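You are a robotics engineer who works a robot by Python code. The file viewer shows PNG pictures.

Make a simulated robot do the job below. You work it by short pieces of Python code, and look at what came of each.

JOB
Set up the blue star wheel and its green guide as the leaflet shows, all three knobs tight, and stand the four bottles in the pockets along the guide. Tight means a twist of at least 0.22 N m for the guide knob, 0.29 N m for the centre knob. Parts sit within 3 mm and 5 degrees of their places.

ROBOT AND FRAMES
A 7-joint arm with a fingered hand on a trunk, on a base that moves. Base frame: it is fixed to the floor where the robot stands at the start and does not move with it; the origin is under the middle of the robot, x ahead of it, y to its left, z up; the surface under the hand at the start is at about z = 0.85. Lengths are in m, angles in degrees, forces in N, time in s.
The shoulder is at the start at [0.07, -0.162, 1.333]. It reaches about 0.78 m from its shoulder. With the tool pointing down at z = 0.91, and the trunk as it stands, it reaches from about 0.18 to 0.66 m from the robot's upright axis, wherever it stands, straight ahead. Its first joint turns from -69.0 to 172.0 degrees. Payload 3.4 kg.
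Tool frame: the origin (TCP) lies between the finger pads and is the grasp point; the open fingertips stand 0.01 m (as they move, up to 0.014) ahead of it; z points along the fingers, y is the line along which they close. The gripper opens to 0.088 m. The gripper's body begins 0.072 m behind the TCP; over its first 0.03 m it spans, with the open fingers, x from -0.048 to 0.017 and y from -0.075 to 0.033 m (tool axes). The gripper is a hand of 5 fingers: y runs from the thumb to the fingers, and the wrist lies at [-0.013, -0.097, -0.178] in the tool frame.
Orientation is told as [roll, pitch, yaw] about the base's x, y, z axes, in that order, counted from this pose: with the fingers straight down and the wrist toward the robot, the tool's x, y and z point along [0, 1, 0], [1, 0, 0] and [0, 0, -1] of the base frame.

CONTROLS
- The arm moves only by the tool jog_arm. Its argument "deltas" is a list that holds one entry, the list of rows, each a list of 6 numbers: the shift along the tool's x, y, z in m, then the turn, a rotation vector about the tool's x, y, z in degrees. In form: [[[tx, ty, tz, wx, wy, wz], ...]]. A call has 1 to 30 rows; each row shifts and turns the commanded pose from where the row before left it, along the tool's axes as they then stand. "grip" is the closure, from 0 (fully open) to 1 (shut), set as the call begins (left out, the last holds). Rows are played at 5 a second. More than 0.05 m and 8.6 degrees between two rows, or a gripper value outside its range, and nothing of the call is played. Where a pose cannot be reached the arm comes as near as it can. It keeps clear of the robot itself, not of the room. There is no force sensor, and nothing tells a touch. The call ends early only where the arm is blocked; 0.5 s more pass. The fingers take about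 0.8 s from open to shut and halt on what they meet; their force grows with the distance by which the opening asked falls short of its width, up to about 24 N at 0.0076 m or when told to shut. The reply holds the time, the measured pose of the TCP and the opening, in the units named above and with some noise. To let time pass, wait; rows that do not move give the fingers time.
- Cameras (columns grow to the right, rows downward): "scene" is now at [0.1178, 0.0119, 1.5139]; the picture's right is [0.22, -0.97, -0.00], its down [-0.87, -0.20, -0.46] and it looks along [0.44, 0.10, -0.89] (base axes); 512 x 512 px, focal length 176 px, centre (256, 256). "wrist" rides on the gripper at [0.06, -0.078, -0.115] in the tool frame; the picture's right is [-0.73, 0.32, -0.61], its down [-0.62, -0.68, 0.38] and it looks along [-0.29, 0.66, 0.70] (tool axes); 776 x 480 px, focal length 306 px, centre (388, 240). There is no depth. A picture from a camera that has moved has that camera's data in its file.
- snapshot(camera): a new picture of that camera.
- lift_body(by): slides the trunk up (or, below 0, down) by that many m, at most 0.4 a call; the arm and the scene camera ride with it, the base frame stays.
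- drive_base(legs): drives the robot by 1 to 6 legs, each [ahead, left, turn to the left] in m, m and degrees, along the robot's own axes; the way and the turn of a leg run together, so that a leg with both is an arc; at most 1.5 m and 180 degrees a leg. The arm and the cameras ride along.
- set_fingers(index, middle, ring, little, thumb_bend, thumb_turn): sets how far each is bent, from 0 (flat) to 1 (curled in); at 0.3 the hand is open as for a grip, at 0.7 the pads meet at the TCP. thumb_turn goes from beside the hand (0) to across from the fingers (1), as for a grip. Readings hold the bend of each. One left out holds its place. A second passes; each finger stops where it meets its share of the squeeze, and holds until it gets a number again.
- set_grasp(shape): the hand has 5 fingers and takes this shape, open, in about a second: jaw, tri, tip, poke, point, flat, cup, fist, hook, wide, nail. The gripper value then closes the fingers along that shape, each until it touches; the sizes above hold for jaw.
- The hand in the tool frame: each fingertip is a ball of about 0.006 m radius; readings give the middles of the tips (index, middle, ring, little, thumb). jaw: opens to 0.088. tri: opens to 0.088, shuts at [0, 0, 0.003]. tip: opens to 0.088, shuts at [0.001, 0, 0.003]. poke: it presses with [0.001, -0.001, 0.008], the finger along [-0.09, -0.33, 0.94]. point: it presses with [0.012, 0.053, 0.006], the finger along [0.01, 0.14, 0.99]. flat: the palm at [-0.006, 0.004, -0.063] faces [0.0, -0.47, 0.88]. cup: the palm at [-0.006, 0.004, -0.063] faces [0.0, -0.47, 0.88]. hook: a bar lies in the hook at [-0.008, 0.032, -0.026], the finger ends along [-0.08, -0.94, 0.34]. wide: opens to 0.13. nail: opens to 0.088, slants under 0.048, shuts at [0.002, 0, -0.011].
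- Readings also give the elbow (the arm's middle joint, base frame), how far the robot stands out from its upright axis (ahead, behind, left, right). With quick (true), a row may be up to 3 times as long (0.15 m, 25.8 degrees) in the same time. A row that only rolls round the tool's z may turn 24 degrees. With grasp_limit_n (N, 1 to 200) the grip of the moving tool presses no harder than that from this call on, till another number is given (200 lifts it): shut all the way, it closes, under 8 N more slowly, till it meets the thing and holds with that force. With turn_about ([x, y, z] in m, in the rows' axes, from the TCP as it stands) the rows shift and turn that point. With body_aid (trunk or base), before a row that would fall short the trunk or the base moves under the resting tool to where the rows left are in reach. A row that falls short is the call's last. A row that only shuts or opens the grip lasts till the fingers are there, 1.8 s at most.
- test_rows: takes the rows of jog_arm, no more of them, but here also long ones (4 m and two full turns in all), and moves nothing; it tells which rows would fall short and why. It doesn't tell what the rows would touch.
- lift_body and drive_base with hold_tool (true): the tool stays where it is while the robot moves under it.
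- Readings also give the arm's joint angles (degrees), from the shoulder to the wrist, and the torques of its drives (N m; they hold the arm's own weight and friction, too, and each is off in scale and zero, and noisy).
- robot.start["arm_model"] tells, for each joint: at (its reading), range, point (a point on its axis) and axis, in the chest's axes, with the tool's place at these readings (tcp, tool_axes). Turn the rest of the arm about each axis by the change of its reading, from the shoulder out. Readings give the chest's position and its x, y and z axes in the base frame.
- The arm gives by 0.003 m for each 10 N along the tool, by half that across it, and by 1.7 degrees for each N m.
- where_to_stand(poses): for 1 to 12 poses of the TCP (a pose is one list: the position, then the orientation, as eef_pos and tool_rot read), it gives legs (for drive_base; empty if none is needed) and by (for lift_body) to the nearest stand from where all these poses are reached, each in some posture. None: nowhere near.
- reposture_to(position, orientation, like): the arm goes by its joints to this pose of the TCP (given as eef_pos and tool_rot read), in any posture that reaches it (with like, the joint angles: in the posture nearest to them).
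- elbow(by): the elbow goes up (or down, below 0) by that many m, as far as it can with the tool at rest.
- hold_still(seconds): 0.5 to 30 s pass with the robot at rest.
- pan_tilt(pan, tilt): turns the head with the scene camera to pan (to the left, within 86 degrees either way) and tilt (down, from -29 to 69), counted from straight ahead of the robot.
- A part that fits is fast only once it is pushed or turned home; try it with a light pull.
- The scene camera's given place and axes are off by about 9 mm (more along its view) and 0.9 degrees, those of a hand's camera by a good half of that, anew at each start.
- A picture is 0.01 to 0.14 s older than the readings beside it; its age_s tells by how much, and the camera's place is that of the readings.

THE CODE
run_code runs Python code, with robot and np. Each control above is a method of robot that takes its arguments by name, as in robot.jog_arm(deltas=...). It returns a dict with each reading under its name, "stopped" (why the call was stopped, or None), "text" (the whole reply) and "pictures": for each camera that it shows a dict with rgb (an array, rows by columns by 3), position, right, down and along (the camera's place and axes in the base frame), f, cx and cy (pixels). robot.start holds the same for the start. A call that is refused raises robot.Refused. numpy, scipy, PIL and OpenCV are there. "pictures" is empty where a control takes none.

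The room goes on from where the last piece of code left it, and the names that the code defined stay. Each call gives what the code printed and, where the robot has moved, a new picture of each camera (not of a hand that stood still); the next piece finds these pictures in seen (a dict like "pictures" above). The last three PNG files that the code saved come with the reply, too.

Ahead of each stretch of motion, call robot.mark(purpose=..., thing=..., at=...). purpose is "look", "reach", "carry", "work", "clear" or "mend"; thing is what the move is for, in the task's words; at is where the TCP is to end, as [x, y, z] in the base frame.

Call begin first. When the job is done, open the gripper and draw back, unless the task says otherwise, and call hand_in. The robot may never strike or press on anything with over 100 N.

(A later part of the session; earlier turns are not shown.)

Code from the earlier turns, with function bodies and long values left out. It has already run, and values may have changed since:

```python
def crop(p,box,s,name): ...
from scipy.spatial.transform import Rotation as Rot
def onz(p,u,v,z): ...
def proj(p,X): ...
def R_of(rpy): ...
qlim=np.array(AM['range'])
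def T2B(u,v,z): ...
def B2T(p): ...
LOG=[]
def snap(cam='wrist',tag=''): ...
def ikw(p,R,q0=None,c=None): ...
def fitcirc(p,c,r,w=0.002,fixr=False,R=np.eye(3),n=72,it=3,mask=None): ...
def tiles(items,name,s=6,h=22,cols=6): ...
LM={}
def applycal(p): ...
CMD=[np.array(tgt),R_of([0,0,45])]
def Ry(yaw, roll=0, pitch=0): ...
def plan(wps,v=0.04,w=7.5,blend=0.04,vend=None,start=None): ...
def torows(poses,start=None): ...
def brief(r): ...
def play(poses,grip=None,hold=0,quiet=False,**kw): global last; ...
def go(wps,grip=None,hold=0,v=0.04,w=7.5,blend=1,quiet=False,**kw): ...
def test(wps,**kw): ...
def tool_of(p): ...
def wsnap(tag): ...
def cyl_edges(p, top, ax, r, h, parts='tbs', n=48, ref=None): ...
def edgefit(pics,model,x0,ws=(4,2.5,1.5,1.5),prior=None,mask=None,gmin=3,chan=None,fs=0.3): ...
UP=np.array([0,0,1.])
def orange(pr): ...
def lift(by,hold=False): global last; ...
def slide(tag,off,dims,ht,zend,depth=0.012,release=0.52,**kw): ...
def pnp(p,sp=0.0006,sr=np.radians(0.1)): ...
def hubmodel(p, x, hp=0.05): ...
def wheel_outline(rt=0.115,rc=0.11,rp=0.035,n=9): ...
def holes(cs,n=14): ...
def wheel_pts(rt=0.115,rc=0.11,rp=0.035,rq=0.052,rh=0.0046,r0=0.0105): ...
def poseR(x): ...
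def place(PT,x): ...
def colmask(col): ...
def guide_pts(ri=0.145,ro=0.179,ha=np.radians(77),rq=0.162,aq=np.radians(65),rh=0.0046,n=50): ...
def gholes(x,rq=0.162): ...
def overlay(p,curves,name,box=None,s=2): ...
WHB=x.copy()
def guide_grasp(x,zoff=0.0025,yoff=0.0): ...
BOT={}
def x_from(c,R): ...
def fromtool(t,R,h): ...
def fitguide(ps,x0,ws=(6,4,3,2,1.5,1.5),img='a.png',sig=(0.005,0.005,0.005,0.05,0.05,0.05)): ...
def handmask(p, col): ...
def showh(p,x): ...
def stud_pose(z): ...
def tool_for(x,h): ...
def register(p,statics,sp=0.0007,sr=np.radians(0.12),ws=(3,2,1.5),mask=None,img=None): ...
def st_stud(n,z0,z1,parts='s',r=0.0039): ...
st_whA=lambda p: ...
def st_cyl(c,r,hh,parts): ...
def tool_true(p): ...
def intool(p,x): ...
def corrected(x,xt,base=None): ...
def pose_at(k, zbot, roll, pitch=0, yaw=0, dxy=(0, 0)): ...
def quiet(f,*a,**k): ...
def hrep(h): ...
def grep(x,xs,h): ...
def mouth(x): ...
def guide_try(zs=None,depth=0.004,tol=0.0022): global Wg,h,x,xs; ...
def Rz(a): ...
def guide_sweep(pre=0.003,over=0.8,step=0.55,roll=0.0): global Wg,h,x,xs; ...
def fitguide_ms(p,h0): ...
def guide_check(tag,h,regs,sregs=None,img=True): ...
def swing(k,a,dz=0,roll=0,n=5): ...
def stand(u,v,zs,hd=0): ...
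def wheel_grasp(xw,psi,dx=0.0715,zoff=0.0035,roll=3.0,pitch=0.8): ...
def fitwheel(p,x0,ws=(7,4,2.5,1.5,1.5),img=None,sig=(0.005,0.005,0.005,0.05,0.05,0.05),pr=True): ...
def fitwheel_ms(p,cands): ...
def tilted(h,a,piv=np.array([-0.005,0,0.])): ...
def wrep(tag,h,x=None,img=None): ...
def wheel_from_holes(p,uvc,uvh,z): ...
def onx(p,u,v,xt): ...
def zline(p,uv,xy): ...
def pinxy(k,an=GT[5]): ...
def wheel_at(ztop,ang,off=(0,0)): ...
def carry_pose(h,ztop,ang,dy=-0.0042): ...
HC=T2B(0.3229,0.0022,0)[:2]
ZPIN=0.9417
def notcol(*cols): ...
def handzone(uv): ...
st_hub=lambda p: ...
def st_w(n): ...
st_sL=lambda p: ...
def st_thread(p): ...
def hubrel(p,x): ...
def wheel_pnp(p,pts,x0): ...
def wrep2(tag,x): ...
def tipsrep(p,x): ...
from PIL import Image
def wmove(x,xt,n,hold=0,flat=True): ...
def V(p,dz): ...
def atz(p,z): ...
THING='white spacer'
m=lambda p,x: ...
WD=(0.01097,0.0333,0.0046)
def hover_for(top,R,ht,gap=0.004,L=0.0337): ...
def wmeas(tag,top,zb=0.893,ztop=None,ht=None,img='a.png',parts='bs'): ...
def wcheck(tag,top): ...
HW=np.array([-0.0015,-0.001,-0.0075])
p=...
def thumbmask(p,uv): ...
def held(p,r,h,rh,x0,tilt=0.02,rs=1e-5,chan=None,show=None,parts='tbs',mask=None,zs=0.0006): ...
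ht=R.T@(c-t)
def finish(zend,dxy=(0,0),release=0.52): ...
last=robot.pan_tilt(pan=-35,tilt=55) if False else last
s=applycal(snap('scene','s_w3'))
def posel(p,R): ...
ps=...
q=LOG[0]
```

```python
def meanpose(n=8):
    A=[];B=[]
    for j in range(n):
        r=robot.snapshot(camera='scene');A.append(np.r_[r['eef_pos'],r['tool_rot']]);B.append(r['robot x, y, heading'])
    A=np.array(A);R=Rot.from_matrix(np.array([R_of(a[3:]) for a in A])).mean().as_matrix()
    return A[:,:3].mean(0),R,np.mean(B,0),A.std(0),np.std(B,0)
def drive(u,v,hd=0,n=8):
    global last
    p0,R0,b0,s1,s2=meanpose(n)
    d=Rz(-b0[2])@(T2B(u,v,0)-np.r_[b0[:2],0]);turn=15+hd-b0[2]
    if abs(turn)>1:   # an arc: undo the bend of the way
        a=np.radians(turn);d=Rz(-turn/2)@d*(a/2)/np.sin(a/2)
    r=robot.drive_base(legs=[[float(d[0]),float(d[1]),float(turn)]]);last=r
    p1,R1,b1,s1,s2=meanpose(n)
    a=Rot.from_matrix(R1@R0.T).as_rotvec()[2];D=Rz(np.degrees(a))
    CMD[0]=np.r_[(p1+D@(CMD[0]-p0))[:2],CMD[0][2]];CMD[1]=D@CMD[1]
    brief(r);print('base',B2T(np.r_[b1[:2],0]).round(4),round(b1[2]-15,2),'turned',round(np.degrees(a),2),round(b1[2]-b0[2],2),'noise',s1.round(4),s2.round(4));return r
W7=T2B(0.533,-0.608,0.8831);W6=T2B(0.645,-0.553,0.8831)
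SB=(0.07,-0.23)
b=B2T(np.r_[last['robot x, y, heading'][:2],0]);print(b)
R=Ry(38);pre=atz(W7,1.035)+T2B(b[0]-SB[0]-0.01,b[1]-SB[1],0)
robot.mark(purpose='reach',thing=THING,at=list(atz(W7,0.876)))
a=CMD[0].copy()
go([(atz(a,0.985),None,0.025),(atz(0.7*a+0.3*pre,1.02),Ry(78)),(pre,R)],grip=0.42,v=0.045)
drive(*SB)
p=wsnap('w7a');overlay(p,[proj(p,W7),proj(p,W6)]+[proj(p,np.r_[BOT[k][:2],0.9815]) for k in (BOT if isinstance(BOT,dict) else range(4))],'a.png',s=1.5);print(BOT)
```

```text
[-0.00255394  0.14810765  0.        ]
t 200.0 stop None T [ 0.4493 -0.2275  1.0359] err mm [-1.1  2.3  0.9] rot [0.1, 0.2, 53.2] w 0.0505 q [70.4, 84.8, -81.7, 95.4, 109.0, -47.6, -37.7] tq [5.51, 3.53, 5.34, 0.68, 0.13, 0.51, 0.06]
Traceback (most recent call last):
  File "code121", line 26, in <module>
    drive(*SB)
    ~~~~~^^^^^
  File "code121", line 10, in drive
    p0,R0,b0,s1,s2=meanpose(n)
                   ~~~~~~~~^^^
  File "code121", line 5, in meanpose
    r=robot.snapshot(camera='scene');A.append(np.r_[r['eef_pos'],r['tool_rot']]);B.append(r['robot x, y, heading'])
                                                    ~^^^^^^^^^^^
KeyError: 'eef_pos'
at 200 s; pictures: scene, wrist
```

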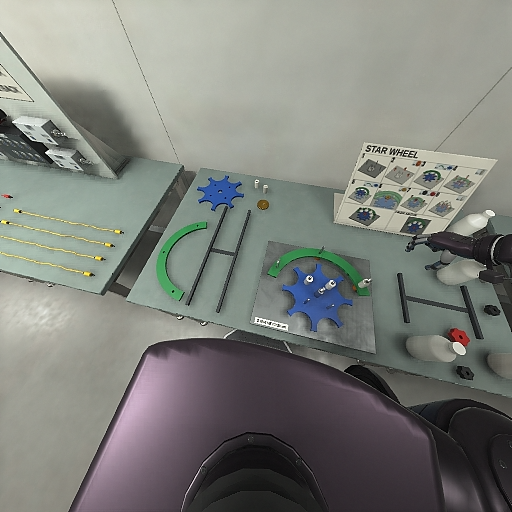

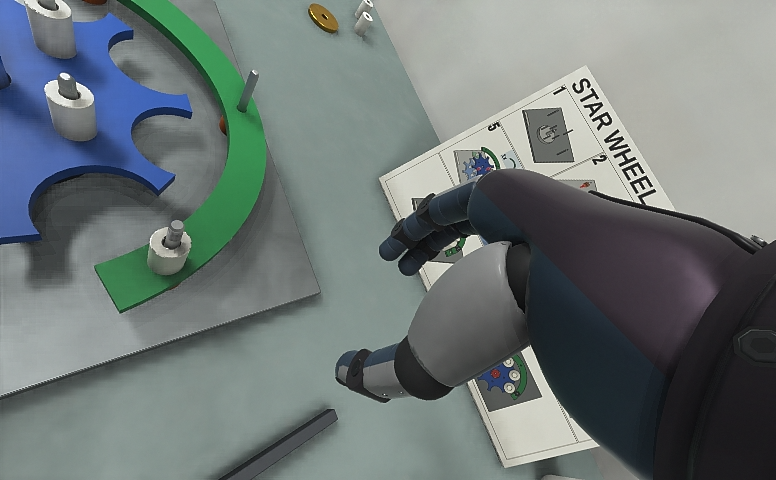

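```python
for j in range(4):
    r=robot.snapshot(camera='wrist');q=r['pictures']['wrist'];print(r.keys(),q['position'],q['right'])
print(last['robot x, y, heading'],last['chest position'],last['chest axes'])
```

```text
dict_keys(['stopped', 'text', 'taken', 'pictures']) [ 0.4004 -0.1295  1.1516] [ 0.7766 -0.175   0.6053]
dict_keys(['stopped', 'text', 'taken', 'pictures']) [ 0.4004 -0.1295  1.1516] [ 0.7766 -0.175   0.6053]
dict_keys(['stopped', 'text', 'taken', 'pictures']) [ 0.4004 -0.1295  1.1516] [ 0.7766 -0.175   0.6053]
dict_keys(['stopped', 'text', 'taken', 'pictures']) [ 0.4004 -0.1295  1.1516] [ 0.7766 -0.175   0.6053]
[-0.0408, 0.1424, 14.5] [-0.0387, 0.1429, 1.2806] [[0.9655, 0.2603, -0.0002], [-0.2603, 0.9655, 0.0025], [0.0009, -0.0024, 1.0]]
at 200 s; pictures: none, as the robot has not moved
```

```python
def marks():
    P=[np.array(last['eef_pos']),np.array(last['chest position'])]
    for c_ in('wrist','scene'):P.append(robot.snapshot(camera=c_)['pictures'][c_]['position'])
    ax=last['chest axes'][0];return np.array(P),np.degrees(np.arctan2(ax[1],ax[0]))
def drive(u,v,hd=0):
    global last
    P0,a0=marks();b0=np.array(last['chest position'])
    d=Rz(-a0)@(T2B(u,v,0)-np.r_[b0[:2],0]);turn=15+hd-a0
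    if abs(turn)>1:   # an arc: undo the bend of the way
        a=np.radians(turn);d=Rz(-turn/2)@d*(a/2)/np.sin(a/2)
    r=robot.drive_base(legs=[[float(d[0]),float(d[1]),float(turn) if abs(turn)>0.3 else 0.0]]);last=r
    P1,a1=marks();D=Rz(a1-a0);tt=P1-P0@D.T;w=np.array([1,0.5,1,0.5]);t_=(tt*w[:,None]).sum(0)/w.sum();t_[2]=0
    CMD[0]=D@CMD[0]+t_;CMD[1]=D@CMD[1]
    brief(r);print('base',B2T(r['chest position']).round(4),round(a1-15,2),'scatter',((tt-t_)*1e3).round(1).tolist(),r['robot x, y, heading'],r['stands out']);return r
drive(*SB)
p=wsnap('w7a');print(BOT)
overlay(p,[proj(p,W7),proj(p,W6)],'a.png',s=1.5)
```

```text
t 203.1 stop None T [ 0.5203 -0.6071  1.0346] err mm [-0.5  1.1 -0.4] rot [0.2, 0.1, 53.2] w 0.0505 q [70.4, 85.0, -81.7, 95.5, 109.1, -47.6, -37.6] tq [5.51, 3.89, 5.46, 0.8, 0.11, 0.43, 0.07]
base [ 0.0708 -0.2286  1.281 ] 0.08 scatter [[0.9, -1.1, -1.3], [0.4, 1.7, 0.4], [-1.3, -0.3, 0.3], [0.2, 1.1, 0.0]] [0.1293, -0.1998, 15.2] [0.503, 0.261, 0.261, 0.533]
{'b1': array([ 0.86833016, -0.34793548,  0.98035469]), 'b2': array([ 0.62461319, -0.32486338,  0.98147904]), 'b3': array([ 0.31551414, -0.25125223,  0.98147904]), 'b4': array([ 0.38663526, -0.47797842,  0.98147904])}
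at 203 s; pictures: scene, wrist, a.png
```

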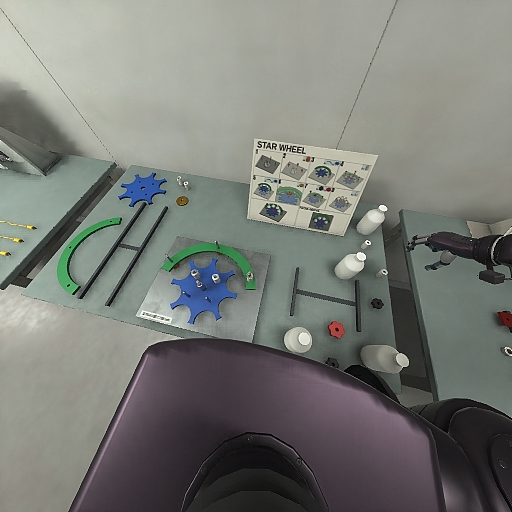

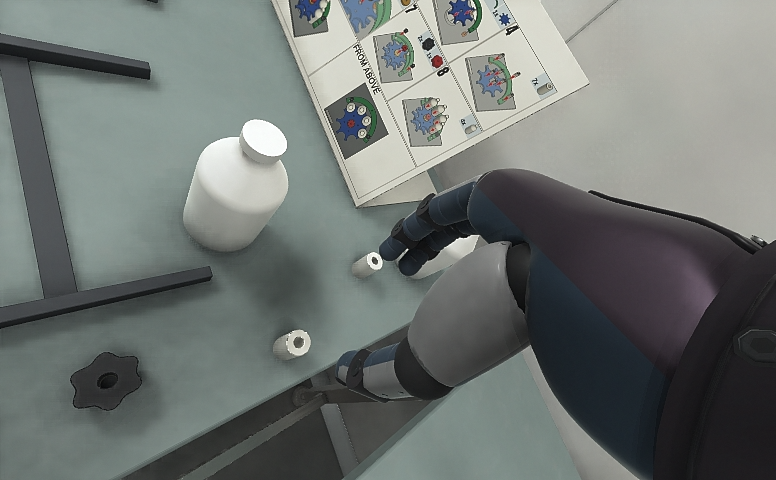

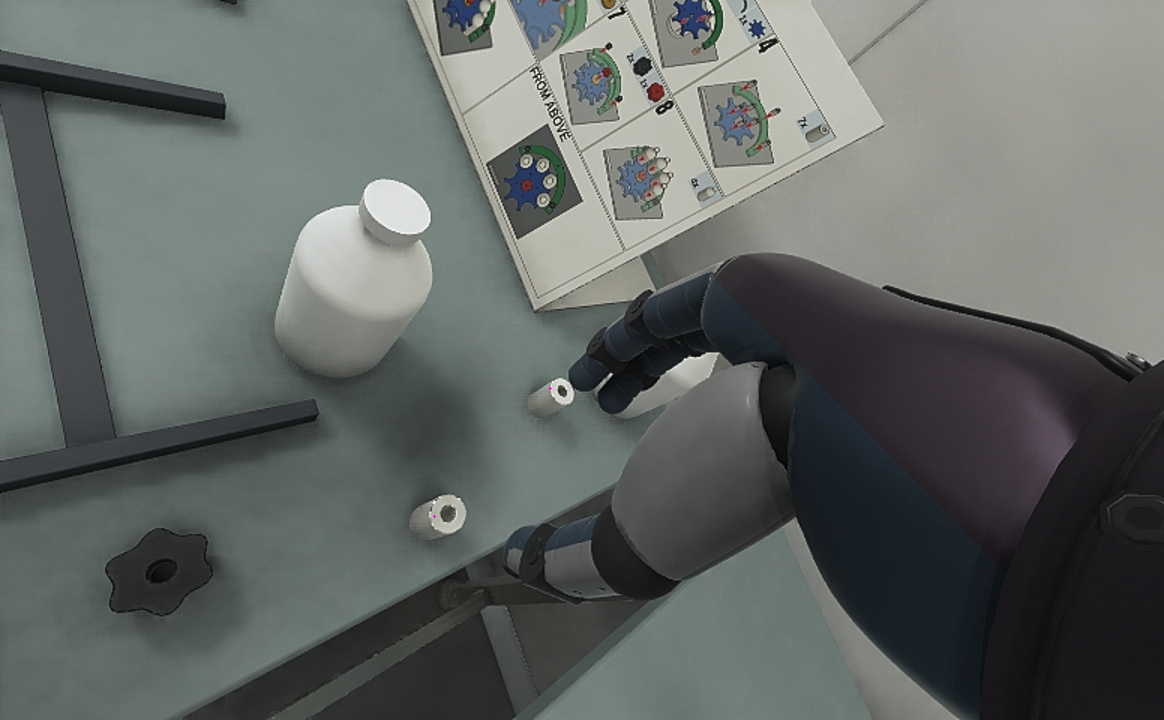

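```python
pB=p;sB=applycal(snap('scene','sB'))
def wfit(p,uv,it):
    c0=onz(p,*uv,0.8837)
    m=lambda p,x:cyl_edges(p,np.r_[x[0],x[1],0.8497+0.0334],UP,0.01097,0.0334,'tbs',n=72)
    xx,i=edgefit(p,m,c0[:2],ws=(3,2,1.5));c=np.r_[xx,0.8831];print(B2T(c).round(4),i['n'],i['med']);it.append((p,proj(p,c),[proj(p,m(p,xx)[0])],''));return c
it=[];W7=wfit(p,(298.5,342),it);W6=wfit(p,(374.5,260.5),it);tiles(it,'a.png',h=35,s=7)
R=Ry(38);g=atz(W7,0.8758)
test([(atz(g,0.96),R),(g,R)])
cb,rr,e,fr=fitcirc(p,onz(p,263.5,138.5,0.9815),0.0135,0.004);print('b2 cap',B2T(cb),rr,e,fr)
```

```text
[ 0.5407 -0.6095  0.8831] 147 0.18
[ 0.655  -0.5571  0.8831] 147 0.1
every row is in reach
fingertips at the last pose, as now bent (base frame): [[0.691, -0.418, 0.873], [0.702, -0.426, 0.874], [0.691, -0.464, 0.924], [0.698, -0.47, 0.929], [0.658, -0.472, 0.874]]
b2 cap [ 0.52014418 -0.47555061  0.9815    ] 0.014597964941490146 8.872839645855755e-05 1.0
at 203 s; pictures: scene, wrist, a.png
```

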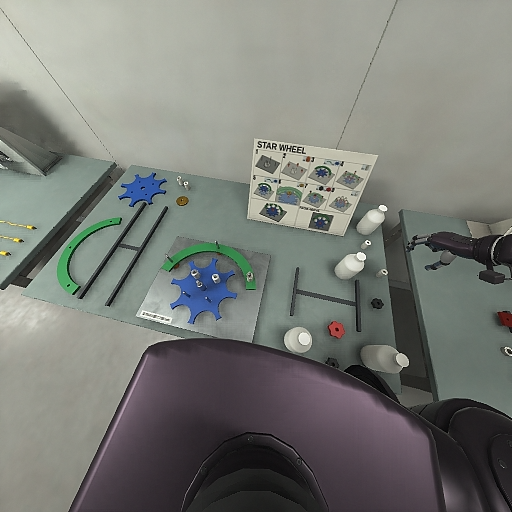

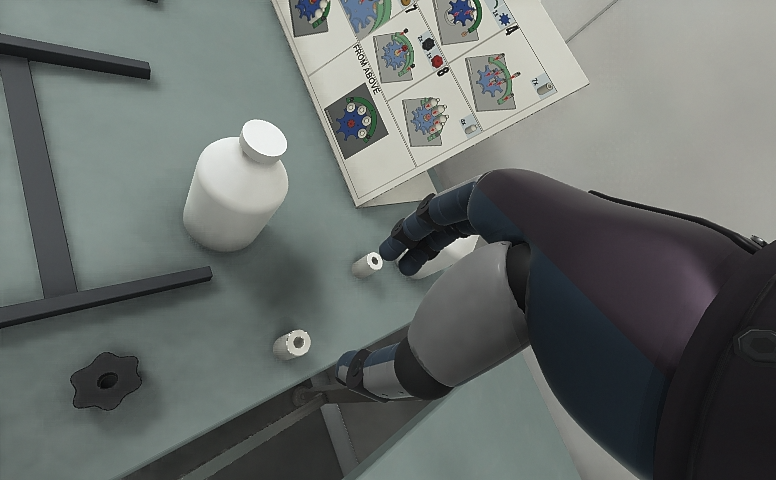

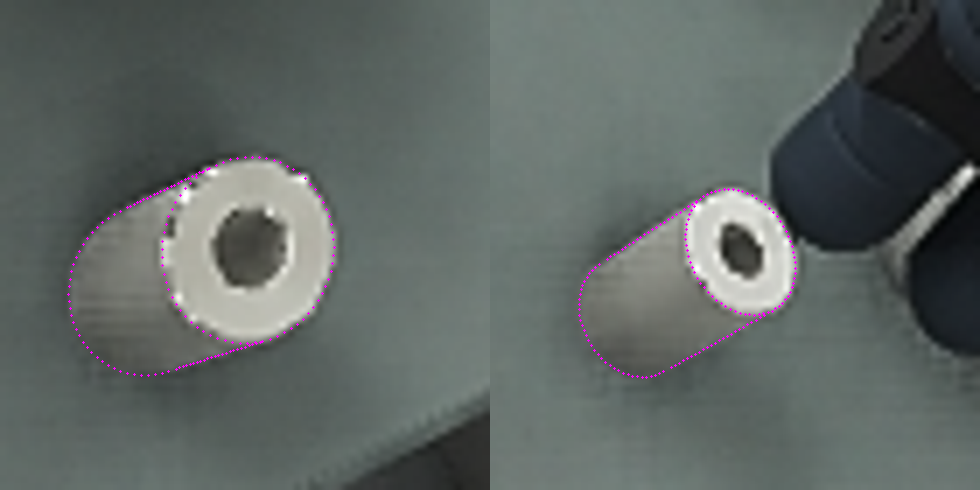

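```python
robot.mark(purpose='reach',thing=THING,at=list(g))
go([(atz(g,0.95),R),(g,R,0.018)],grip=0.45)
c,d,i=wcheck('w7g',W7)
top=np.r_[pinxy(2),ZPIN];R2=Ry(130);hv=hover_for(top,R2,HW);a=CMD[0].copy()
wps=[(atz(a,0.93),None,0.025),(atz(0.96*a+0.04*hv,1.02),None),(atz(0.75*a+0.25*hv,1.045),Ry(60)),(atz(0.12*a+0.88*hv,1.015),Ry(124)),(atz(hv,0.988),R2),(hv,R2,0.012)]
test(wps)
if np.hypot(d[0]+0.001,d[1])<0.003 and i['med']<0.3:
    play([],grip=1,hold=1,quiet=True)
    robot.mark(purpose='carry',thing=THING,at=list(hv))
    go(wps,v=0.045,w=8)
    off,p,ht=wmeas('w7h',top,ht=np.array([-0.0015,-0.001,d[2]-0.0004]));print(last['elbow'])
```

```text
t 205.2 stop None T [ 0.5391 -0.6063  0.8769] err mm [-1.7  3.2  1.1] rot [0.2, 0.1, 53.2] w 0.0477 q [49.8, 69.0, -81.4, 73.3, 122.7, -32.0, -61.5] tq [6.62, 6.21, 4.63, 0.41, 0.27, 0.36, -0.02]
w7g [ 0.5398 -0.6089  0.8831] tool [-2.2 -0.3 -6.4] 139 0.11
every row is in reach
fingertips at the last pose, as now bent (base frame): [[0.253, 0.053, 0.97], [0.261, 0.064, 0.971], [0.299, 0.055, 1.02], [0.305, 0.063, 1.026], [0.307, 0.023, 0.971]]
t 211.6 stop None T [ 0.2833 -0.0323  0.9743] err mm [-1.7  3.   2.4] rot [0.5, -0.2, 144.9] w 0.0131 q [66.8, -1.2, -96.8, 108.1, 80.4, -56.9, -23.4] tq [8.28, -1.48, 5.08, 2.61, 0.08, 0.54, 0.04]
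w7h top [ 0.2873 -0.0307  0.9811] bot [ 0.2871 -0.032   0.9478] tilt [0.4 2.3] tool [-3.9 -0.4 -6.9] 82 0.11 [0.07 0.12 0.16]
w7h stud [ 0.2868 -0.0359  0.893 ] 65 0.09
off mm [-0.28 -3.87 -5.69] stud vs model [-0.  -0.8  0. ]
[0.4984, -0.2329, 1.1562]
at 212 s; pictures: scene, wrist, b.png, a.png
```

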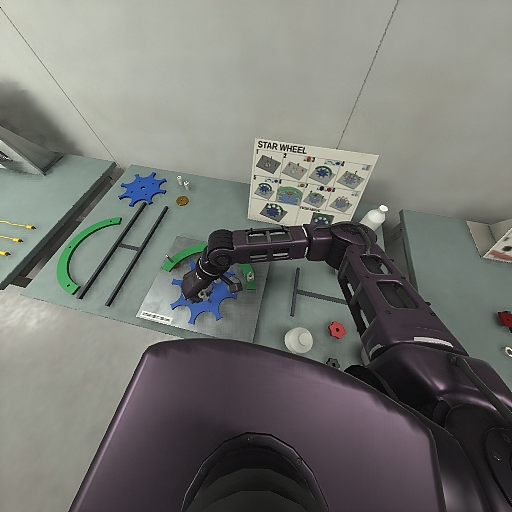

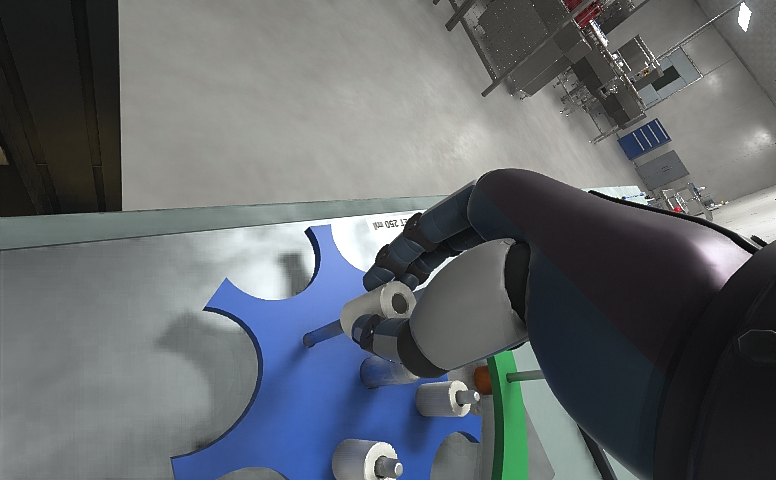

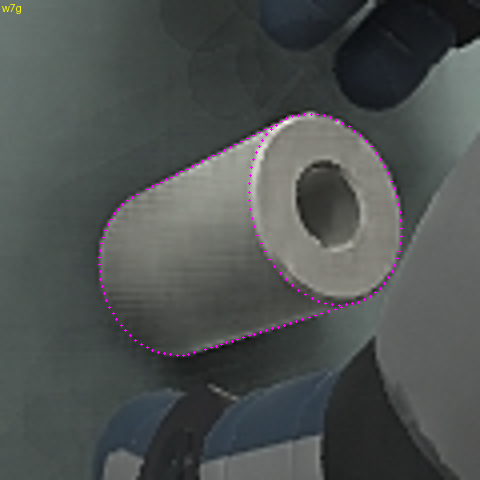

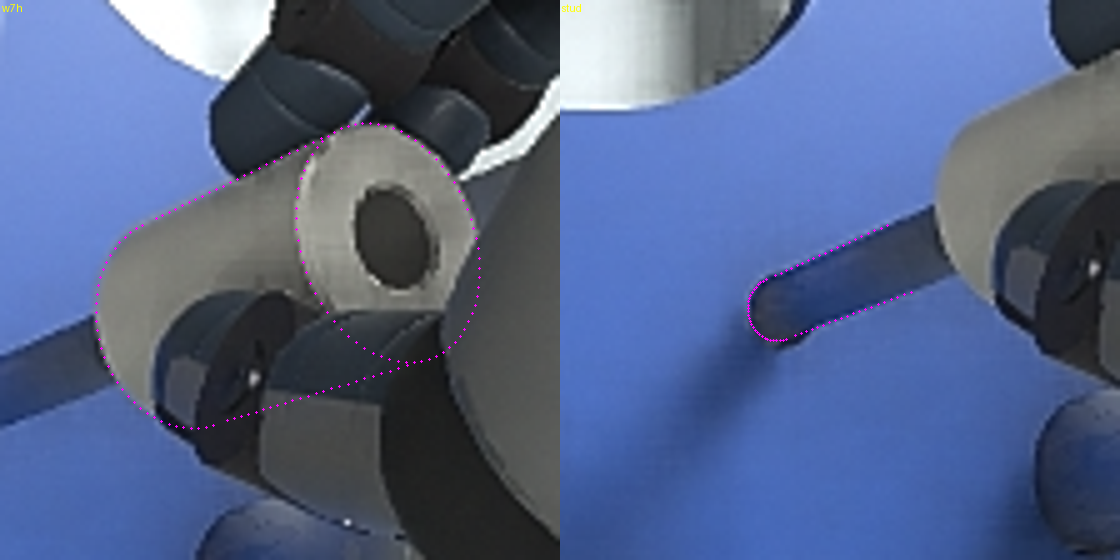

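```python
def wslide(tag,off,ht,top,release=0.54,dz=0.0,depth=0.011):
    p0=CMD[0]+[off[0],off[1],0];gap=-off[2]
    r=go([(p0-[0,0,max(0.0005,gap-0.0025)],None,0.0035),(p0-[0,0,gap+depth],None,0.0045)],v=0.004)
    p=wsnap(tag);t,R=tool_of(p);it=[];c,ax=held(p,*WD,t+R@ht,show=it,zs=0.002);tiles(it,'a.png',h=48,s=6)
    d=R.T@(c-t)-ht;ez=r['eef_pos'][2]-CMD[0][2];bot=c-ax*0.0337
    print('moved in hand',(d*1e3).round(1),'depth',round((top[2]-bot[2])*1e3,1))
    if np.linalg.norm(d)>0.0025 or ez>0.0045 or ax[2]<np.cos(np.radians(6)): print('CHECK',d,ez);return False
    cr=B2T(bot-c)[:2]*0.7
    return finish(0.893+0.0337+ht[2]+0.0003+dz,cr,release)
print(wslide('w7i',off,ht,top,dz=0.001))
```

```text
t 213.7 stop None T [ 0.2824 -0.0365  0.9579] err mm [-2.4  2.6  2.7] rot [0.4, -0.3, 144.9] w 0.0131 q [65.0, -0.2, -98.4, 107.4, 78.8, -55.7, -24.9] tq [8.05, -1.44, 4.66, 2.81, 0.14, 0.46, 0.06]
w7i top [ 0.2864 -0.0348  0.9646] bot [ 0.2864 -0.0355  0.9313] tilt [-0.1  1.3] tool [-3.6 -0.7 -7.3] 82 0.11 [0.21 0.47 0.64]
moved in hand [ 0.3 -0.3 -0.5] depth 10.8
t 215.0 stop None T [ 0.282  -0.0363  0.922 ] err mm [-2.8  3.4  0.9] rot [0.4, -0.3, 144.9] w 0.0132 q [61.4, 0.0, -101.2, 103.7, 76.7, -53.3, -28.4] tq [7.39, -1.6, 4.03, 2.94, 0.33, 0.17, 0.09]
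t 216.5 stop None T [ 0.2824 -0.0386  0.9227] err mm [-2.3  1.1  1.6] rot [0.4, -0.2, 144.9] w 0.0403 q [61.4, 0.0, -101.2, 103.8, 76.7, -53.3, -28.3] tq [8.16, -2.43, 4.74, 2.66, 0.19, 0.46, 0.02]
True
at 217 s; pictures: scene, wrist, a.png
```

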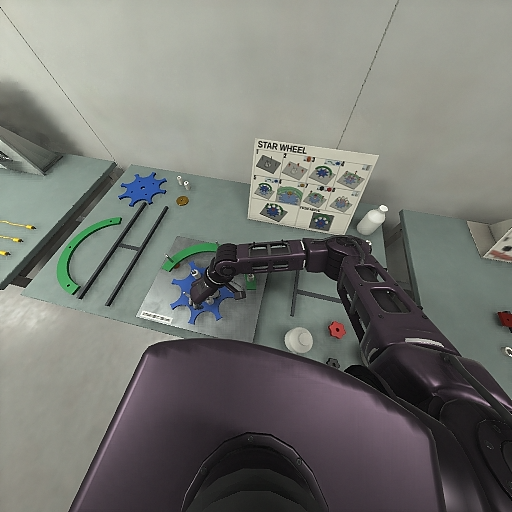

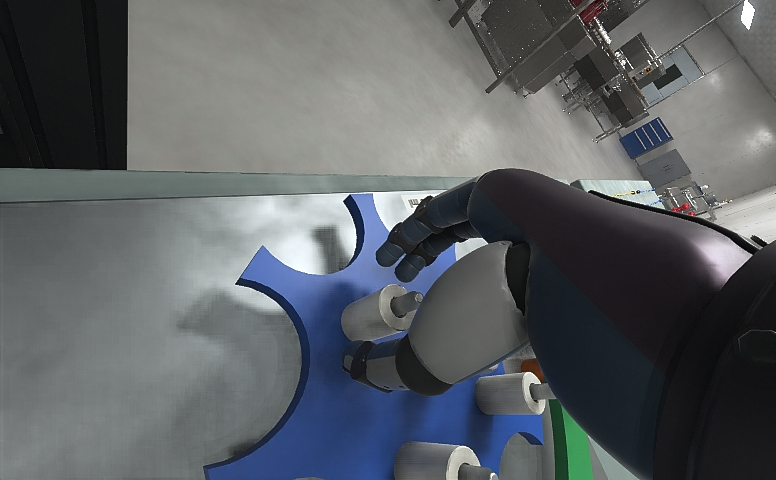

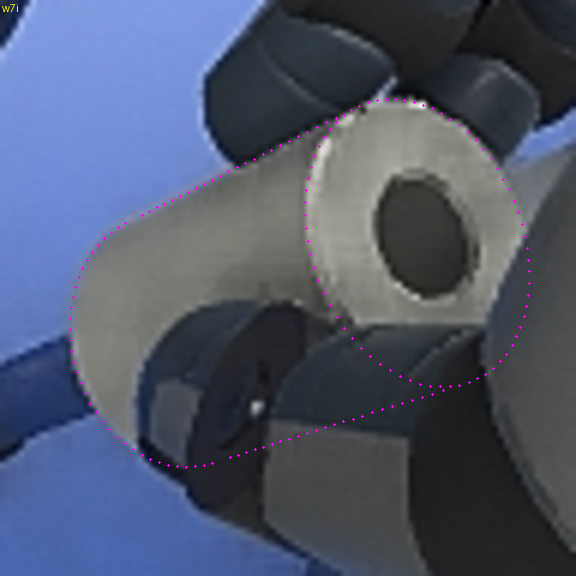

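```python
CMD[0]=CMD[0]+T2B(-0.0006,0.0013,0)
R=Ry(-42);g=atz(W6,0.8758)+T2B(-0.0005,0,0);a=CMD[0].copy()
wps=[(atz(a,0.985),None,0.025),(atz(0.85*a+0.15*g,1.03),Ry(108)),(atz(0.15*a+0.85*g,1.045),Ry(-25)),(atz(g,1.0),R),(atz(g,0.93),R),(g,R,0.018)]
test(wps,w=8.3)
P=plan(wps,v=0.045,w=8.3);q=np.array(last['joint angles'])
for j,(pp,RR) in enumerate(P):
    q,e,er=ikw(pp,RR,q)
    if j%4==0 or j==len(P)-1:print(j,q.round(),round(e,4))
```

```text
every row is in reach
fingertips at the last pose, as now bent (base frame): [[0.801, -0.374, 0.873], [0.796, -0.387, 0.873], [0.761, -0.384, 0.924], [0.756, -0.393, 0.93], [0.751, -0.356, 0.874]]
0 [  63.    1. -100.  106.   77.  -54.  -27.] 0.0
4 [ 71.  14. -91. 123.  76. -58.  -8.] 0.0
8 [ 69.  36. -85. 134.  64. -61.  16.] 0.0
12 [ 66.  52. -79. 136.  53. -64.  36.] 0.0
16 [ 64.  60. -74. 131.  46. -70.  55.] 0.0
20 [ 68.  60. -75. 117.  43. -79.  73.] 0.0
24 [ 70.  53. -82.  85.  42. -73.  83.] 0.0
28 [ 60.  46. -85.  71.  35. -60.  87.] 0.0
29 [ 60.  45. -85.  69.  35. -59.  88.] 0.0
at 217 s; pictures: scene, wrist
```

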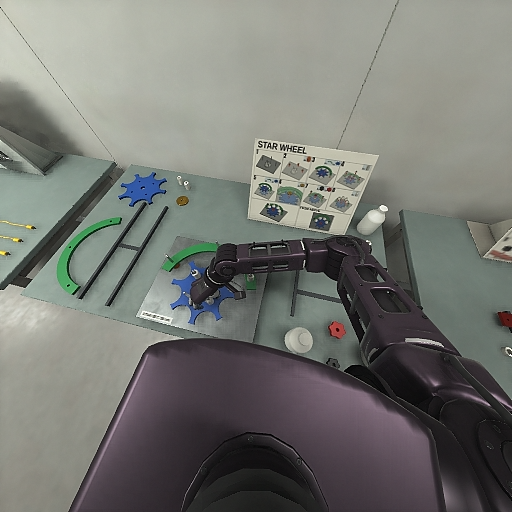

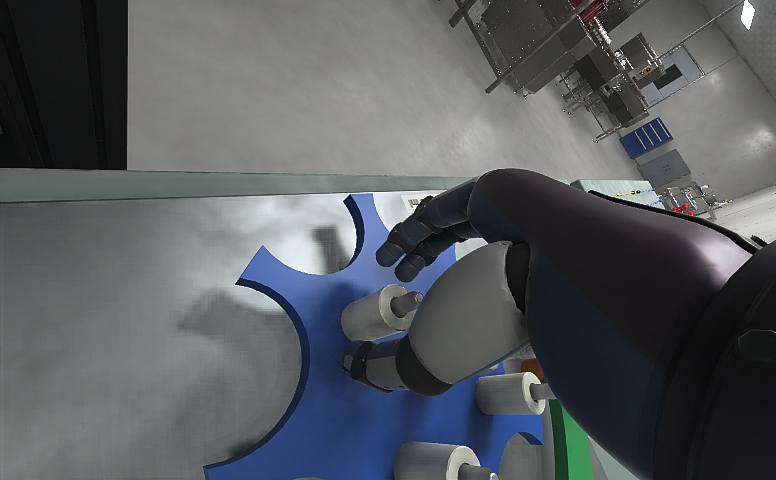

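```python
robot.mark(purpose='reach',thing=THING,at=list(g))
play(P,grip=0.5);print(last['elbow'])
c,d,i=wcheck('w6g',W6)
```

```text
t 223.5 stop None T [ 0.653  -0.5567  0.8765] err mm [-1.6  0.4  0.7] rot [-0.1, 0.2, -26.8] w 0.044 q [67.5, 44.9, -99.1, 70.6, 39.1, -56.4, 94.1] tq [11.16, 2.73, 4.25, 0.54, -0.39, 0.01, 0.01]
[0.4982, -0.473, 1.1843]
w6g [ 0.654  -0.5574  0.8831] tool [ 0.2  2.1 -6.5] 152 0.31
at 224 s; pictures: scene, wrist, b.png
```

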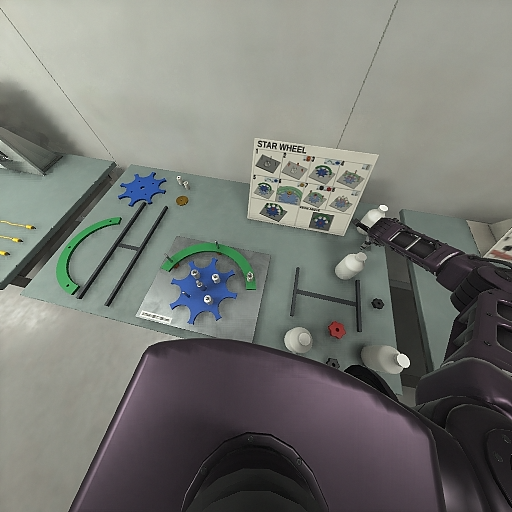

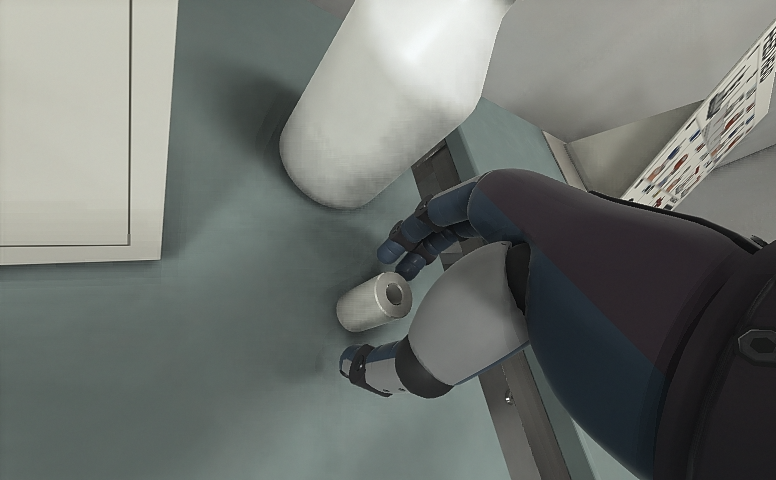

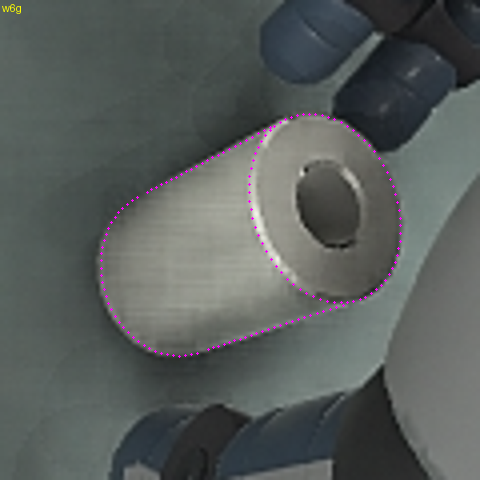

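```python
pB1=LOG[-1]
top=np.r_[pinxy(1),ZPIN];R2=Ry(88);hv=hover_for(top,R2,np.array([-0.002,-0.001,-0.007]));a=CMD[0].copy()
wps=[(atz(a,0.93),None,0.025),(atz(a,1.0),None),(atz(0.85*a+0.15*hv,1.045),Ry(-25)),(atz(0.3*a+0.7*hv,1.025),Ry(62)),(atz(0.06*a+0.94*hv,1.008),R2),(atz(hv,0.988),R2,0.025),(hv,R2,0.012)]
test(wps);print(robot.test_rows(deltas=[torows([(hv,R2),(atz(hv,0.92),R2)])])['text'])
play([],grip=1,hold=1,quiet=True)
robot.mark(purpose='carry',thing=THING,at=list(hv))
go(wps,v=0.045,w=8)
off,p,ht=wmeas('w6h',top,ht=np.array([-0.0015,-0.001,d[2]-0.0004]));print(last['elbow'])
```

```text
every row is in reach
fingertips at the last pose, as now bent (base frame): [[0.25, 0.138, 0.97], [0.263, 0.14, 0.97], [0.285, 0.111, 1.019], [0.295, 0.112, 1.025], [0.269, 0.084, 0.971]]
every row is in reach
fingertips at the last pose, as now bent (base frame): [[0.249, 0.137, 0.919], [0.263, 0.14, 0.918], [0.284, 0.111, 0.967], [0.294, 0.112, 0.973], [0.269, 0.084, 0.919]]
t 231.7 stop None T [0.2827 0.0416 0.9739] err mm [-0.9  2.3  1.5] rot [0.0, 0.1, 103.0] w 0.0121 q [63.7, -12.2, -100.1, 107.3, 42.7, -63.2, 37.5] tq [6.99, -2.63, 4.89, 2.77, -0.32, 0.36, 0.06]
w6h top [0.282  0.0418 0.9804] bot [0.2817 0.0403 0.9471] tilt [0.6 2.6] tool [ 1.1  0.8 -6.8] 97 0.13 [0.07 0.16 0.17]
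w6h stud [0.2855 0.0387 0.893 ] 63 0.17
off mm [ 3.85 -1.55 -5.03] stud vs model [-0.1  0.4  0. ]
[0.4678, -0.1812, 1.1446]
at 232 s; pictures: scene, wrist, a.png
```

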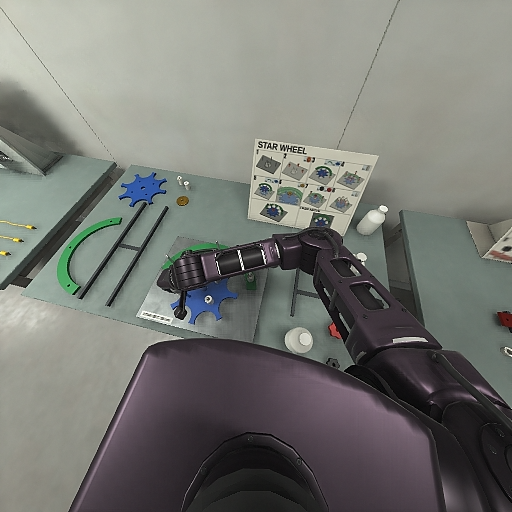

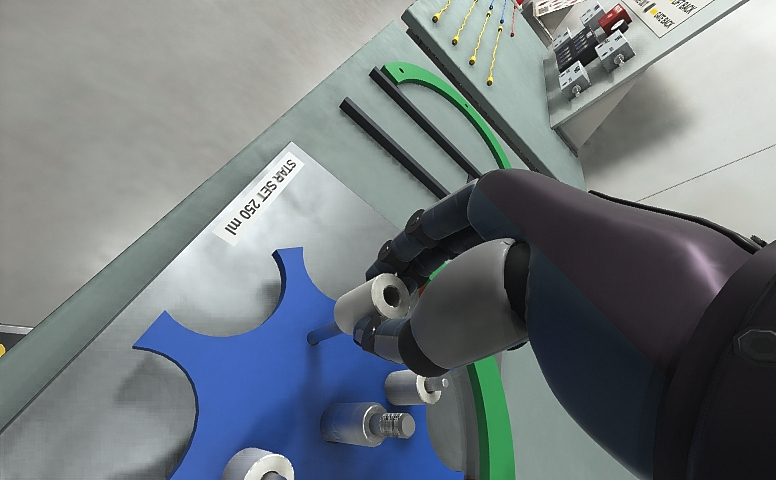

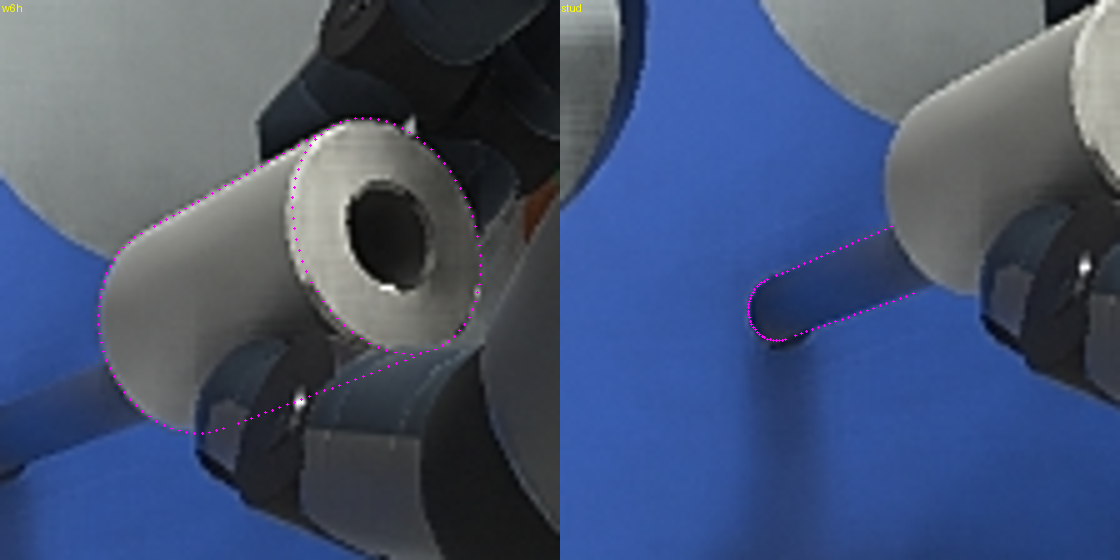

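```python
print(wslide('w6i',off,ht,top))
```

```text
t 233.4 stop None T [0.2869 0.0384 0.9579] err mm [-0.6  0.6  1.5] rot [0.0, 0.1, 103.0] w 0.0121 q [52.7, -10.0, -94.6, 105.9, 38.6, -68.3, 27.3] tq [6.43, -3.47, 3.94, 3.54, -0.06, 0.44, 0.07]
w6i top [0.2849 0.0376 0.9661] bot [0.2851 0.0374 0.9328] tilt [-0.4  0.5] tool [ 1.9 -0.7 -8. ] 99 0.09 [0.07 0.18 0.22]
moved in hand [ 0.8 -1.4 -1.2] depth 9.3
t 234.8 stop None T [0.2876 0.0384 0.9224] err mm [-0.   0.8  2.2] rot [0.0, 0.0, 103.0] w 0.0121 q [45.1, -8.5, -93.8, 101.7, 34.1, -66.4, 20.7] tq [6.62, -4.07, 4.18, 3.63, -0.2, 0.39, 0.0]
t 236.2 stop None T [0.2876 0.0383 0.9225] err mm [-0.   0.7  2.3] rot [0.0, 0.1, 103.0] w 0.0411 q [45.0, -8.5, -93.8, 101.7, 34.1, -66.5, 20.7] tq [6.4, -4.57, 4.09, 3.54, -0.15, 0.51, 0.0]
True
at 236 s; pictures: scene, wrist, a.png
```

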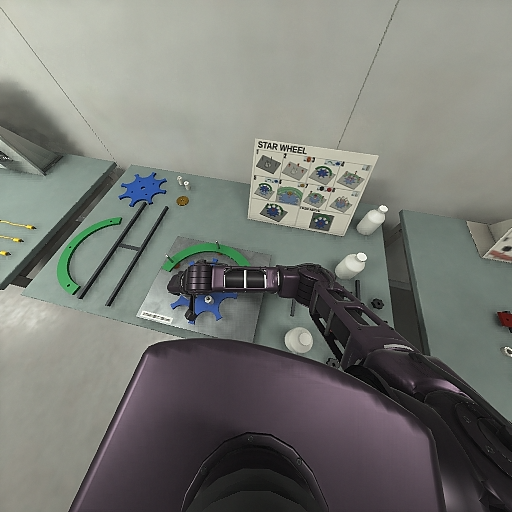

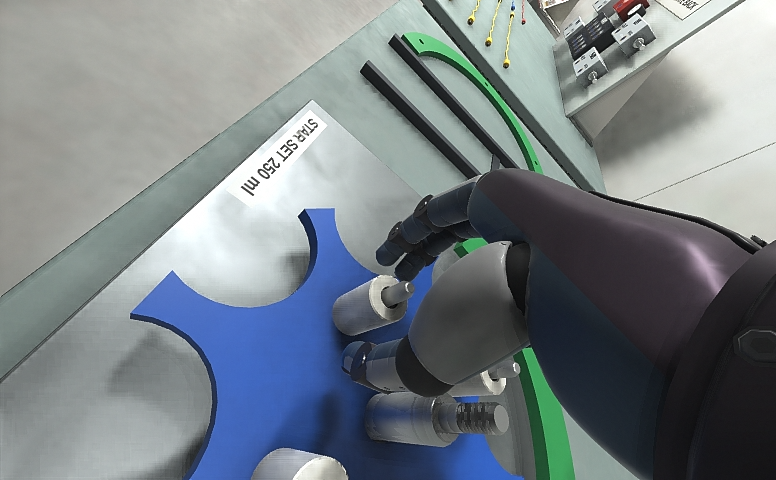

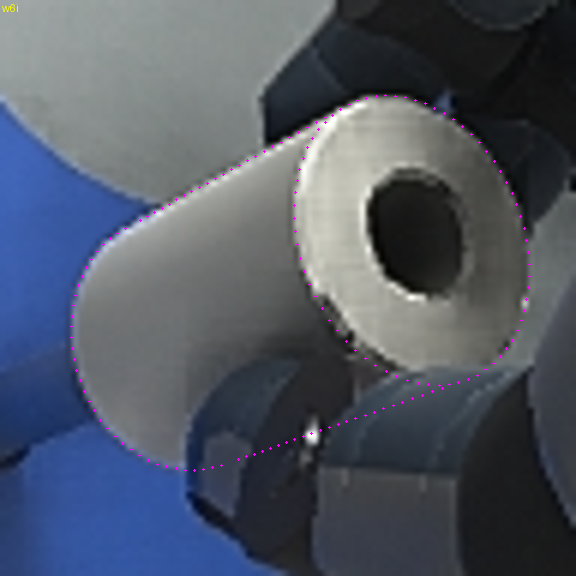

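```python
print(last['elbow']); print(B2T(np.r_[WHB[:2],0]),WHB)
def wheelTCP(c,yaw,z): return np.r_[c[:2]-0.043*np.array([np.cos(np.radians(yaw+15)),np.sin(np.radians(yaw+15))]),z]
TASK={'w2':[(atz(LM['w2'],0.876),y) for y in(10,25,40)],'w3':[(atz(LM['w3'],0.876),y) for y in(10,25,40)],
 'sM':[(atz(LM['sMb'],0.92),y) for y in(10,25,40,60)],'sL':[(atz(LM['sLb'],0.92),y) for y in(10,40,70,100)],'sLh':[(atz(LM['sLb'],0.99),y) for y in(10,40,70,100)],
 'gp':[(T2B(0.36,0.595,0.857),94)],'gq':[(atz(LM['sMb'],0.935),1)],'gqh':[(atz(LM['sMb'],0.99),1)],
 'whp':[(wheelTCP(WHB,y,0.857),y) for y in(24.45,69.45)],'whq':[(wheelTCP(HC,y,0.95),y) for y in(33.5,58.5,78.5,103.5)],
 'tooth':[(T2B(0.423,0.004,0.935),91)],'wap':[(atz(LM['wash'],0.856),y) for y in(20,60)],'waq':[(np.r_[HC,0.945],y) for y in(40,70,100)]}
seeds=[np.array(a,float) for a in([65,40,-95,70,60,-45,10],[80,80,-105,110,100,-35,-40],[60,0,-95,60,60,-40,10],[80,120,-100,120,100,-40,-60])]
def best(pp,y,c):
    o=[]
    for s_ in seeds:
        q,e,er=ikw(pp,Ry(y),s_,c=c)
        if e<0.001 and er<0.3:o.append((min((q-qlim[:,0]).min(),(qlim[:,1]-q).min()),q))
    return max(o,key=lambda a:a[0]) if o else (-1,None)
for st_ in((0.12,0.27,1.22,0),(0.15,0.25,1.25,0),(0.10,0.25,1.25,15),(0.15,0.2,1.25,10)):
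    c_=stand(*st_);print(st_)
    for k,L in TASK.items(): print('  ',k,[(y,int(best(pp,y,c_)[0])) for pp,y in L],end=';')
    print()
```

```text
[0.4232, -0.2117, 1.0674]
[0.73259682 0.49092915 0.        ] [ 0.58057237  0.66381115  0.85933834 -0.00111497 -0.00095366  0.03408684]
(0.12, 0.27, 1.22, 0)
   w2 [(10, -1), (25, -1), (40, -1)];   w3 [(10, 27), (25, 28), (40, 21)];   sM [(10, 8), (25, 13), (40, 18), (60, 26)];   sL [(10, -1), (40, -1), (70, -1), (100, 6)];   sLh [(10, -1), (40, -1), (70, -1), (100, -1)];   gp [(94, 3)];   gq [(1, 4)];   gqh [(1, -1)];   whp [(24.45, 7), (69.45, -1)];   whq [(33.5, -1), (58.5, 6), (78.5, 12), (103.5, 13)];   tooth [(91, 24)];   wap [(20, 29), (60, 43)];   waq [(40, -1), (70, 4), (100, 9)];
(0.15, 0.25, 1.25, 0)
   w2 [(10, -1), (25, -1), (40, -1)];   w3 [(10, 28), (25, 30), (40, 28)];   sM [(10, 5), (25, 9), (40, 14), (60, 21)];   sL [(10, -1), (40, -1), (70, -1), (100, 3)];   sLh [(10, -1), (40, -1), (70, -1), (100, -1)];   gp [(94, -1)];   gq [(1, -1)];   gqh [(1, -1)];   whp [(24.45, 4), (69.45, -1)];   whq [(33.5, -1), (58.5, 3), (78.5, 8), (103.5, 13)];   tooth [(91, 18)];   wap [(20, 27), (60, 43)];   waq [(40, -1), (70, -1), (100, 5)];
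(0.1, 0.25, 1.25, 15)
   w2 [(10, -1), (25, -1), (40, -1)];   w3 [(10, 41), (25, 41), (40, 32)];   sM [(10, 9), (25, 13), (40, 19), (60, 26)];   sL [(10, -1), (40, -1), (70, -1), (100, 6)];   sLh [(10, -1), (40, -1), (70, -1), (100, -1)];   gp [(94, 15)];   gq [(1, 5)];   gqh [(1, -1)];   whp [(24.45, 22), (69.45, -1)];   whq [(33.5, -1), (58.5, 8), (78.5, 14), (103.5, 19)];   tooth [(91, 24)];   wap [(20, 31), (60, 46)];   waq [(40, -1), (70, 5), (100, 10)];
(0.15, 0.2, 1.25, 10)
   w2 [(10, 16), (25, 19), (40, -1)];   w3 [(10, 34), (25, 38), (40, 38)];   sM [(10, -1), (25, -1), (40, 5), (60, 12)];   sL [(10, -1), (40, -1), (70, -1), (100, -1)];   sLh [(10, -1), (40, -1), (70, -1), (100, -1)];   gp [(94, -1)];   gq [(1, -1)];   gqh [(1, -1)];   whp [(24.45, 7), (69.45, -1)];   whq [(33.5, -1), (58.5, -1), (78.5, -1), (103.5, 4)];   tooth [(91, 9)];   wap [(20, 22), (60, 47)];   waq [(40, -1), (70, -1), (100, -1)];
at 236 s; pictures: none, as the robot has not moved
```

```python
def show(st_,keys):
    c_=stand(*st_);print(st_,end=' ')
    for k in keys: print(k,[(y,int(best(pp,y,c_)[0])) for pp,y in TASK[k]],end='; ')
    print()
for b_ in((0.12,0.22,15),(0.11,0.23,20),(0.13,0.22,12)):
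    show((b_[0],b_[1],1.21,b_[2]),['w2','w3','sM','whp','whq','tooth','waq'])
    show((b_[0],b_[1],1.26,b_[2]),['w2','sM','whp','whq','tooth','waq'])
    show((b_[0],b_[1],1.36,b_[2]),['sL','sLh','gp','gq','gqh'])
```

```text
(0.12, 0.22, 1.21, 15) w2 [(10, 30), (25, 30), (40, 15)]; w3 [(10, 31), (25, 42), (40, 46)]; sM [(10, -1), (25, 2), (40, 7), (60, 14)]; whp [(24.45, 21), (69.45, 20)]; whq [(33.5, -1), (58.5, -1), (78.5, 3), (103.5, 7)]; tooth [(91, 12)]; waq [(40, -1), (70, -1), (100, -1)]; 
(0.12, 0.22, 1.26, 15) w2 [(10, -1), (25, -1), (40, -1)]; sM [(10, 4), (25, 8), (40, 13), (60, 20)]; whp [(24.45, 16), (69.45, -1)]; whq [(33.5, -1), (58.5, 3), (78.5, 8), (103.5, 12)]; tooth [(91, 17)]; waq [(40, -1), (70, -1), (100, 4)]; 
(0.12, 0.22, 1.36, 15) sL [(10, 2), (40, 10), (70, 14), (100, 21)]; sLh [(10, -1), (40, -1), (70, -1), (100, 8)]; gp [(94, 2)]; gq [(1, 17)]; gqh [(1, 7)]; 
(0.11, 0.23, 1.21, 20) w2 [(10, 39), (25, 37), (40, 28)]; w3 [(10, 31), (25, 41), (40, 45)]; sM [(10, -1), (25, 4), (40, 10), (60, 17)]; whp [(24.45, 30), (69.45, 32)]; whq [(33.5, -1), (58.5, 2), (78.5, 2), (103.5, 11)]; tooth [(91, 15)]; waq [(40, -1), (70, -1), (100, 2)]; 
(0.11, 0.23, 1.26, 20) w2 [(10, 20), (25, 16), (40, -1)]; sM [(10, 6), (25, 10), (40, 15), (60, 22)]; whp [(24.45, 26), (69.45, -1)]; whq [(33.5, -1), (58.5, 7), (78.5, 11), (103.5, 15)]; tooth [(91, 20)]; waq [(40, -1), (70, 3), (100, 7)]; 
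(0.11, 0.23, 1.36, 20) sL [(10, 2), (40, 10), (70, 15), (100, 21)]; sLh [(10, -1), (40, -1), (70, -1), (100, 8)]; gp [(94, 11)]; gq [(1, 18)]; gqh [(1, 8)]; 
(0.13, 0.22, 1.21, 12) w2 [(10, 26), (25, 28), (40, 18)]; w3 [(10, 30), (25, 40), (40, 44)]; sM [(10, -1), (25, -1), (40, 6), (60, 13)]; whp [(24.45, 17), (69.45, 17)]; whq [(33.5, -1), (58.5, -1), (78.5, 2), (103.5, 6)]; tooth [(91, 11)]; waq [(40, -1), (70, -1), (100, -1)]; 
(0.13, 0.22, 1.26, 12) w2 [(10, -1), (25, -1), (40, -1)]; sM [(10, 3), (25, 7), (40, 12), (60, 18)]; whp [(24.45, 12), (69.45, -1)]; whq [(33.5, -1), (58.5, 2), (78.5, 6), (103.5, 11)]; tooth [(91, 16)]; waq [(40, -1), (70, -1), (100, 3)]; 
(0.13, 0.22, 1.36, 12) sL [(10, 2), (40, 9), (70, 14), (100, 20)]; sLh [(10, -1), (40, -1), (70, -1), (100, 7)]; gp [(94, -1)]; gq [(1, 16)]; gqh [(1, 6)];
at 236 s; pictures: none, as the robot has not moved
```

```python
for b_ in((0.12,0.23,23),(0.125,0.225,20)):
    show((b_[0],b_[1],1.28,b_[2]),['w2','w3','sM','whp','whq','tooth','waq','gp'])
    show((b_[0],b_[1],1.38,b_[2]),['sL','sLh','gp','gq','gqh','waq'])
# base outline as seen from the head at the first stands
q=LOG[3];crop(q,(200,320,320,380),8,'a.png')
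for z in(0.15,0.25,0.3):
    q=LOG[0];print(z,[np.round(onz(q,u/2.5,v/2.5,z)[:2],3).tolist() for u,v in((566,845),(600,838),(690,836),(710,850),(724,878))])
```

```text
(0.12, 0.23, 1.28, 23) w2 [(10, 32), (25, 30), (40, 15)]; w3 [(10, 39), (25, 47), (40, 48)]; sM [(10, 7), (25, 8), (40, 15), (60, 23)]; whp [(24.45, 31), (69.45, 25)]; whq [(33.5, 3), (58.5, 10), (78.5, 14), (103.5, 17)]; tooth [(91, 21)]; waq [(40, -1), (70, 6), (100, 9)]; gp [(94, 18)]; 
(0.12, 0.23, 1.38, 23) sL [(10, 2), (40, 13), (70, 18), (100, 23)]; sLh [(10, -1), (40, -1), (70, 3), (100, 9)]; gp [(94, 12)]; gq [(1, 21)]; gqh [(1, 10)]; waq [(40, 17), (70, 23), (100, 25)]; 
(0.125, 0.225, 1.28, 20) w2 [(10, 26), (25, 24), (40, -1)]; w3 [(10, 36), (25, 47), (40, 46)]; sM [(10, 6), (25, 8), (40, 15), (60, 22)]; whp [(24.45, 25), (69.45, 11)]; whq [(33.5, -1), (58.5, 8), (78.5, 12), (103.5, 15)]; tooth [(91, 19)]; waq [(40, -1), (70, 4), (100, 7)]; gp [(94, 14)]; 
(0.125, 0.225, 1.38, 20) sL [(10, 2), (40, 13), (70, 17), (100, 23)]; sLh [(10, -1), (40, -1), (70, 3), (100, 9)]; gp [(94, 7)]; gq [(1, 20)]; gqh [(1, 9)]; waq [(40, 17), (70, 21), (100, 24)]; 
0.15 [[0.132, 0.225], [0.173, 0.137], [0.239, -0.112], [0.217, -0.173], [0.157, -0.222]]
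0.25 [[0.132, 0.21], [0.169, 0.128], [0.23, -0.102], [0.21, -0.16], [0.155, -0.205]]
0.3 [[0.131, 0.202], [0.167, 0.123], [0.226, -0.098], [0.206, -0.153], [0.153, -0.196]]
at 236 s; pictures: a.png
```

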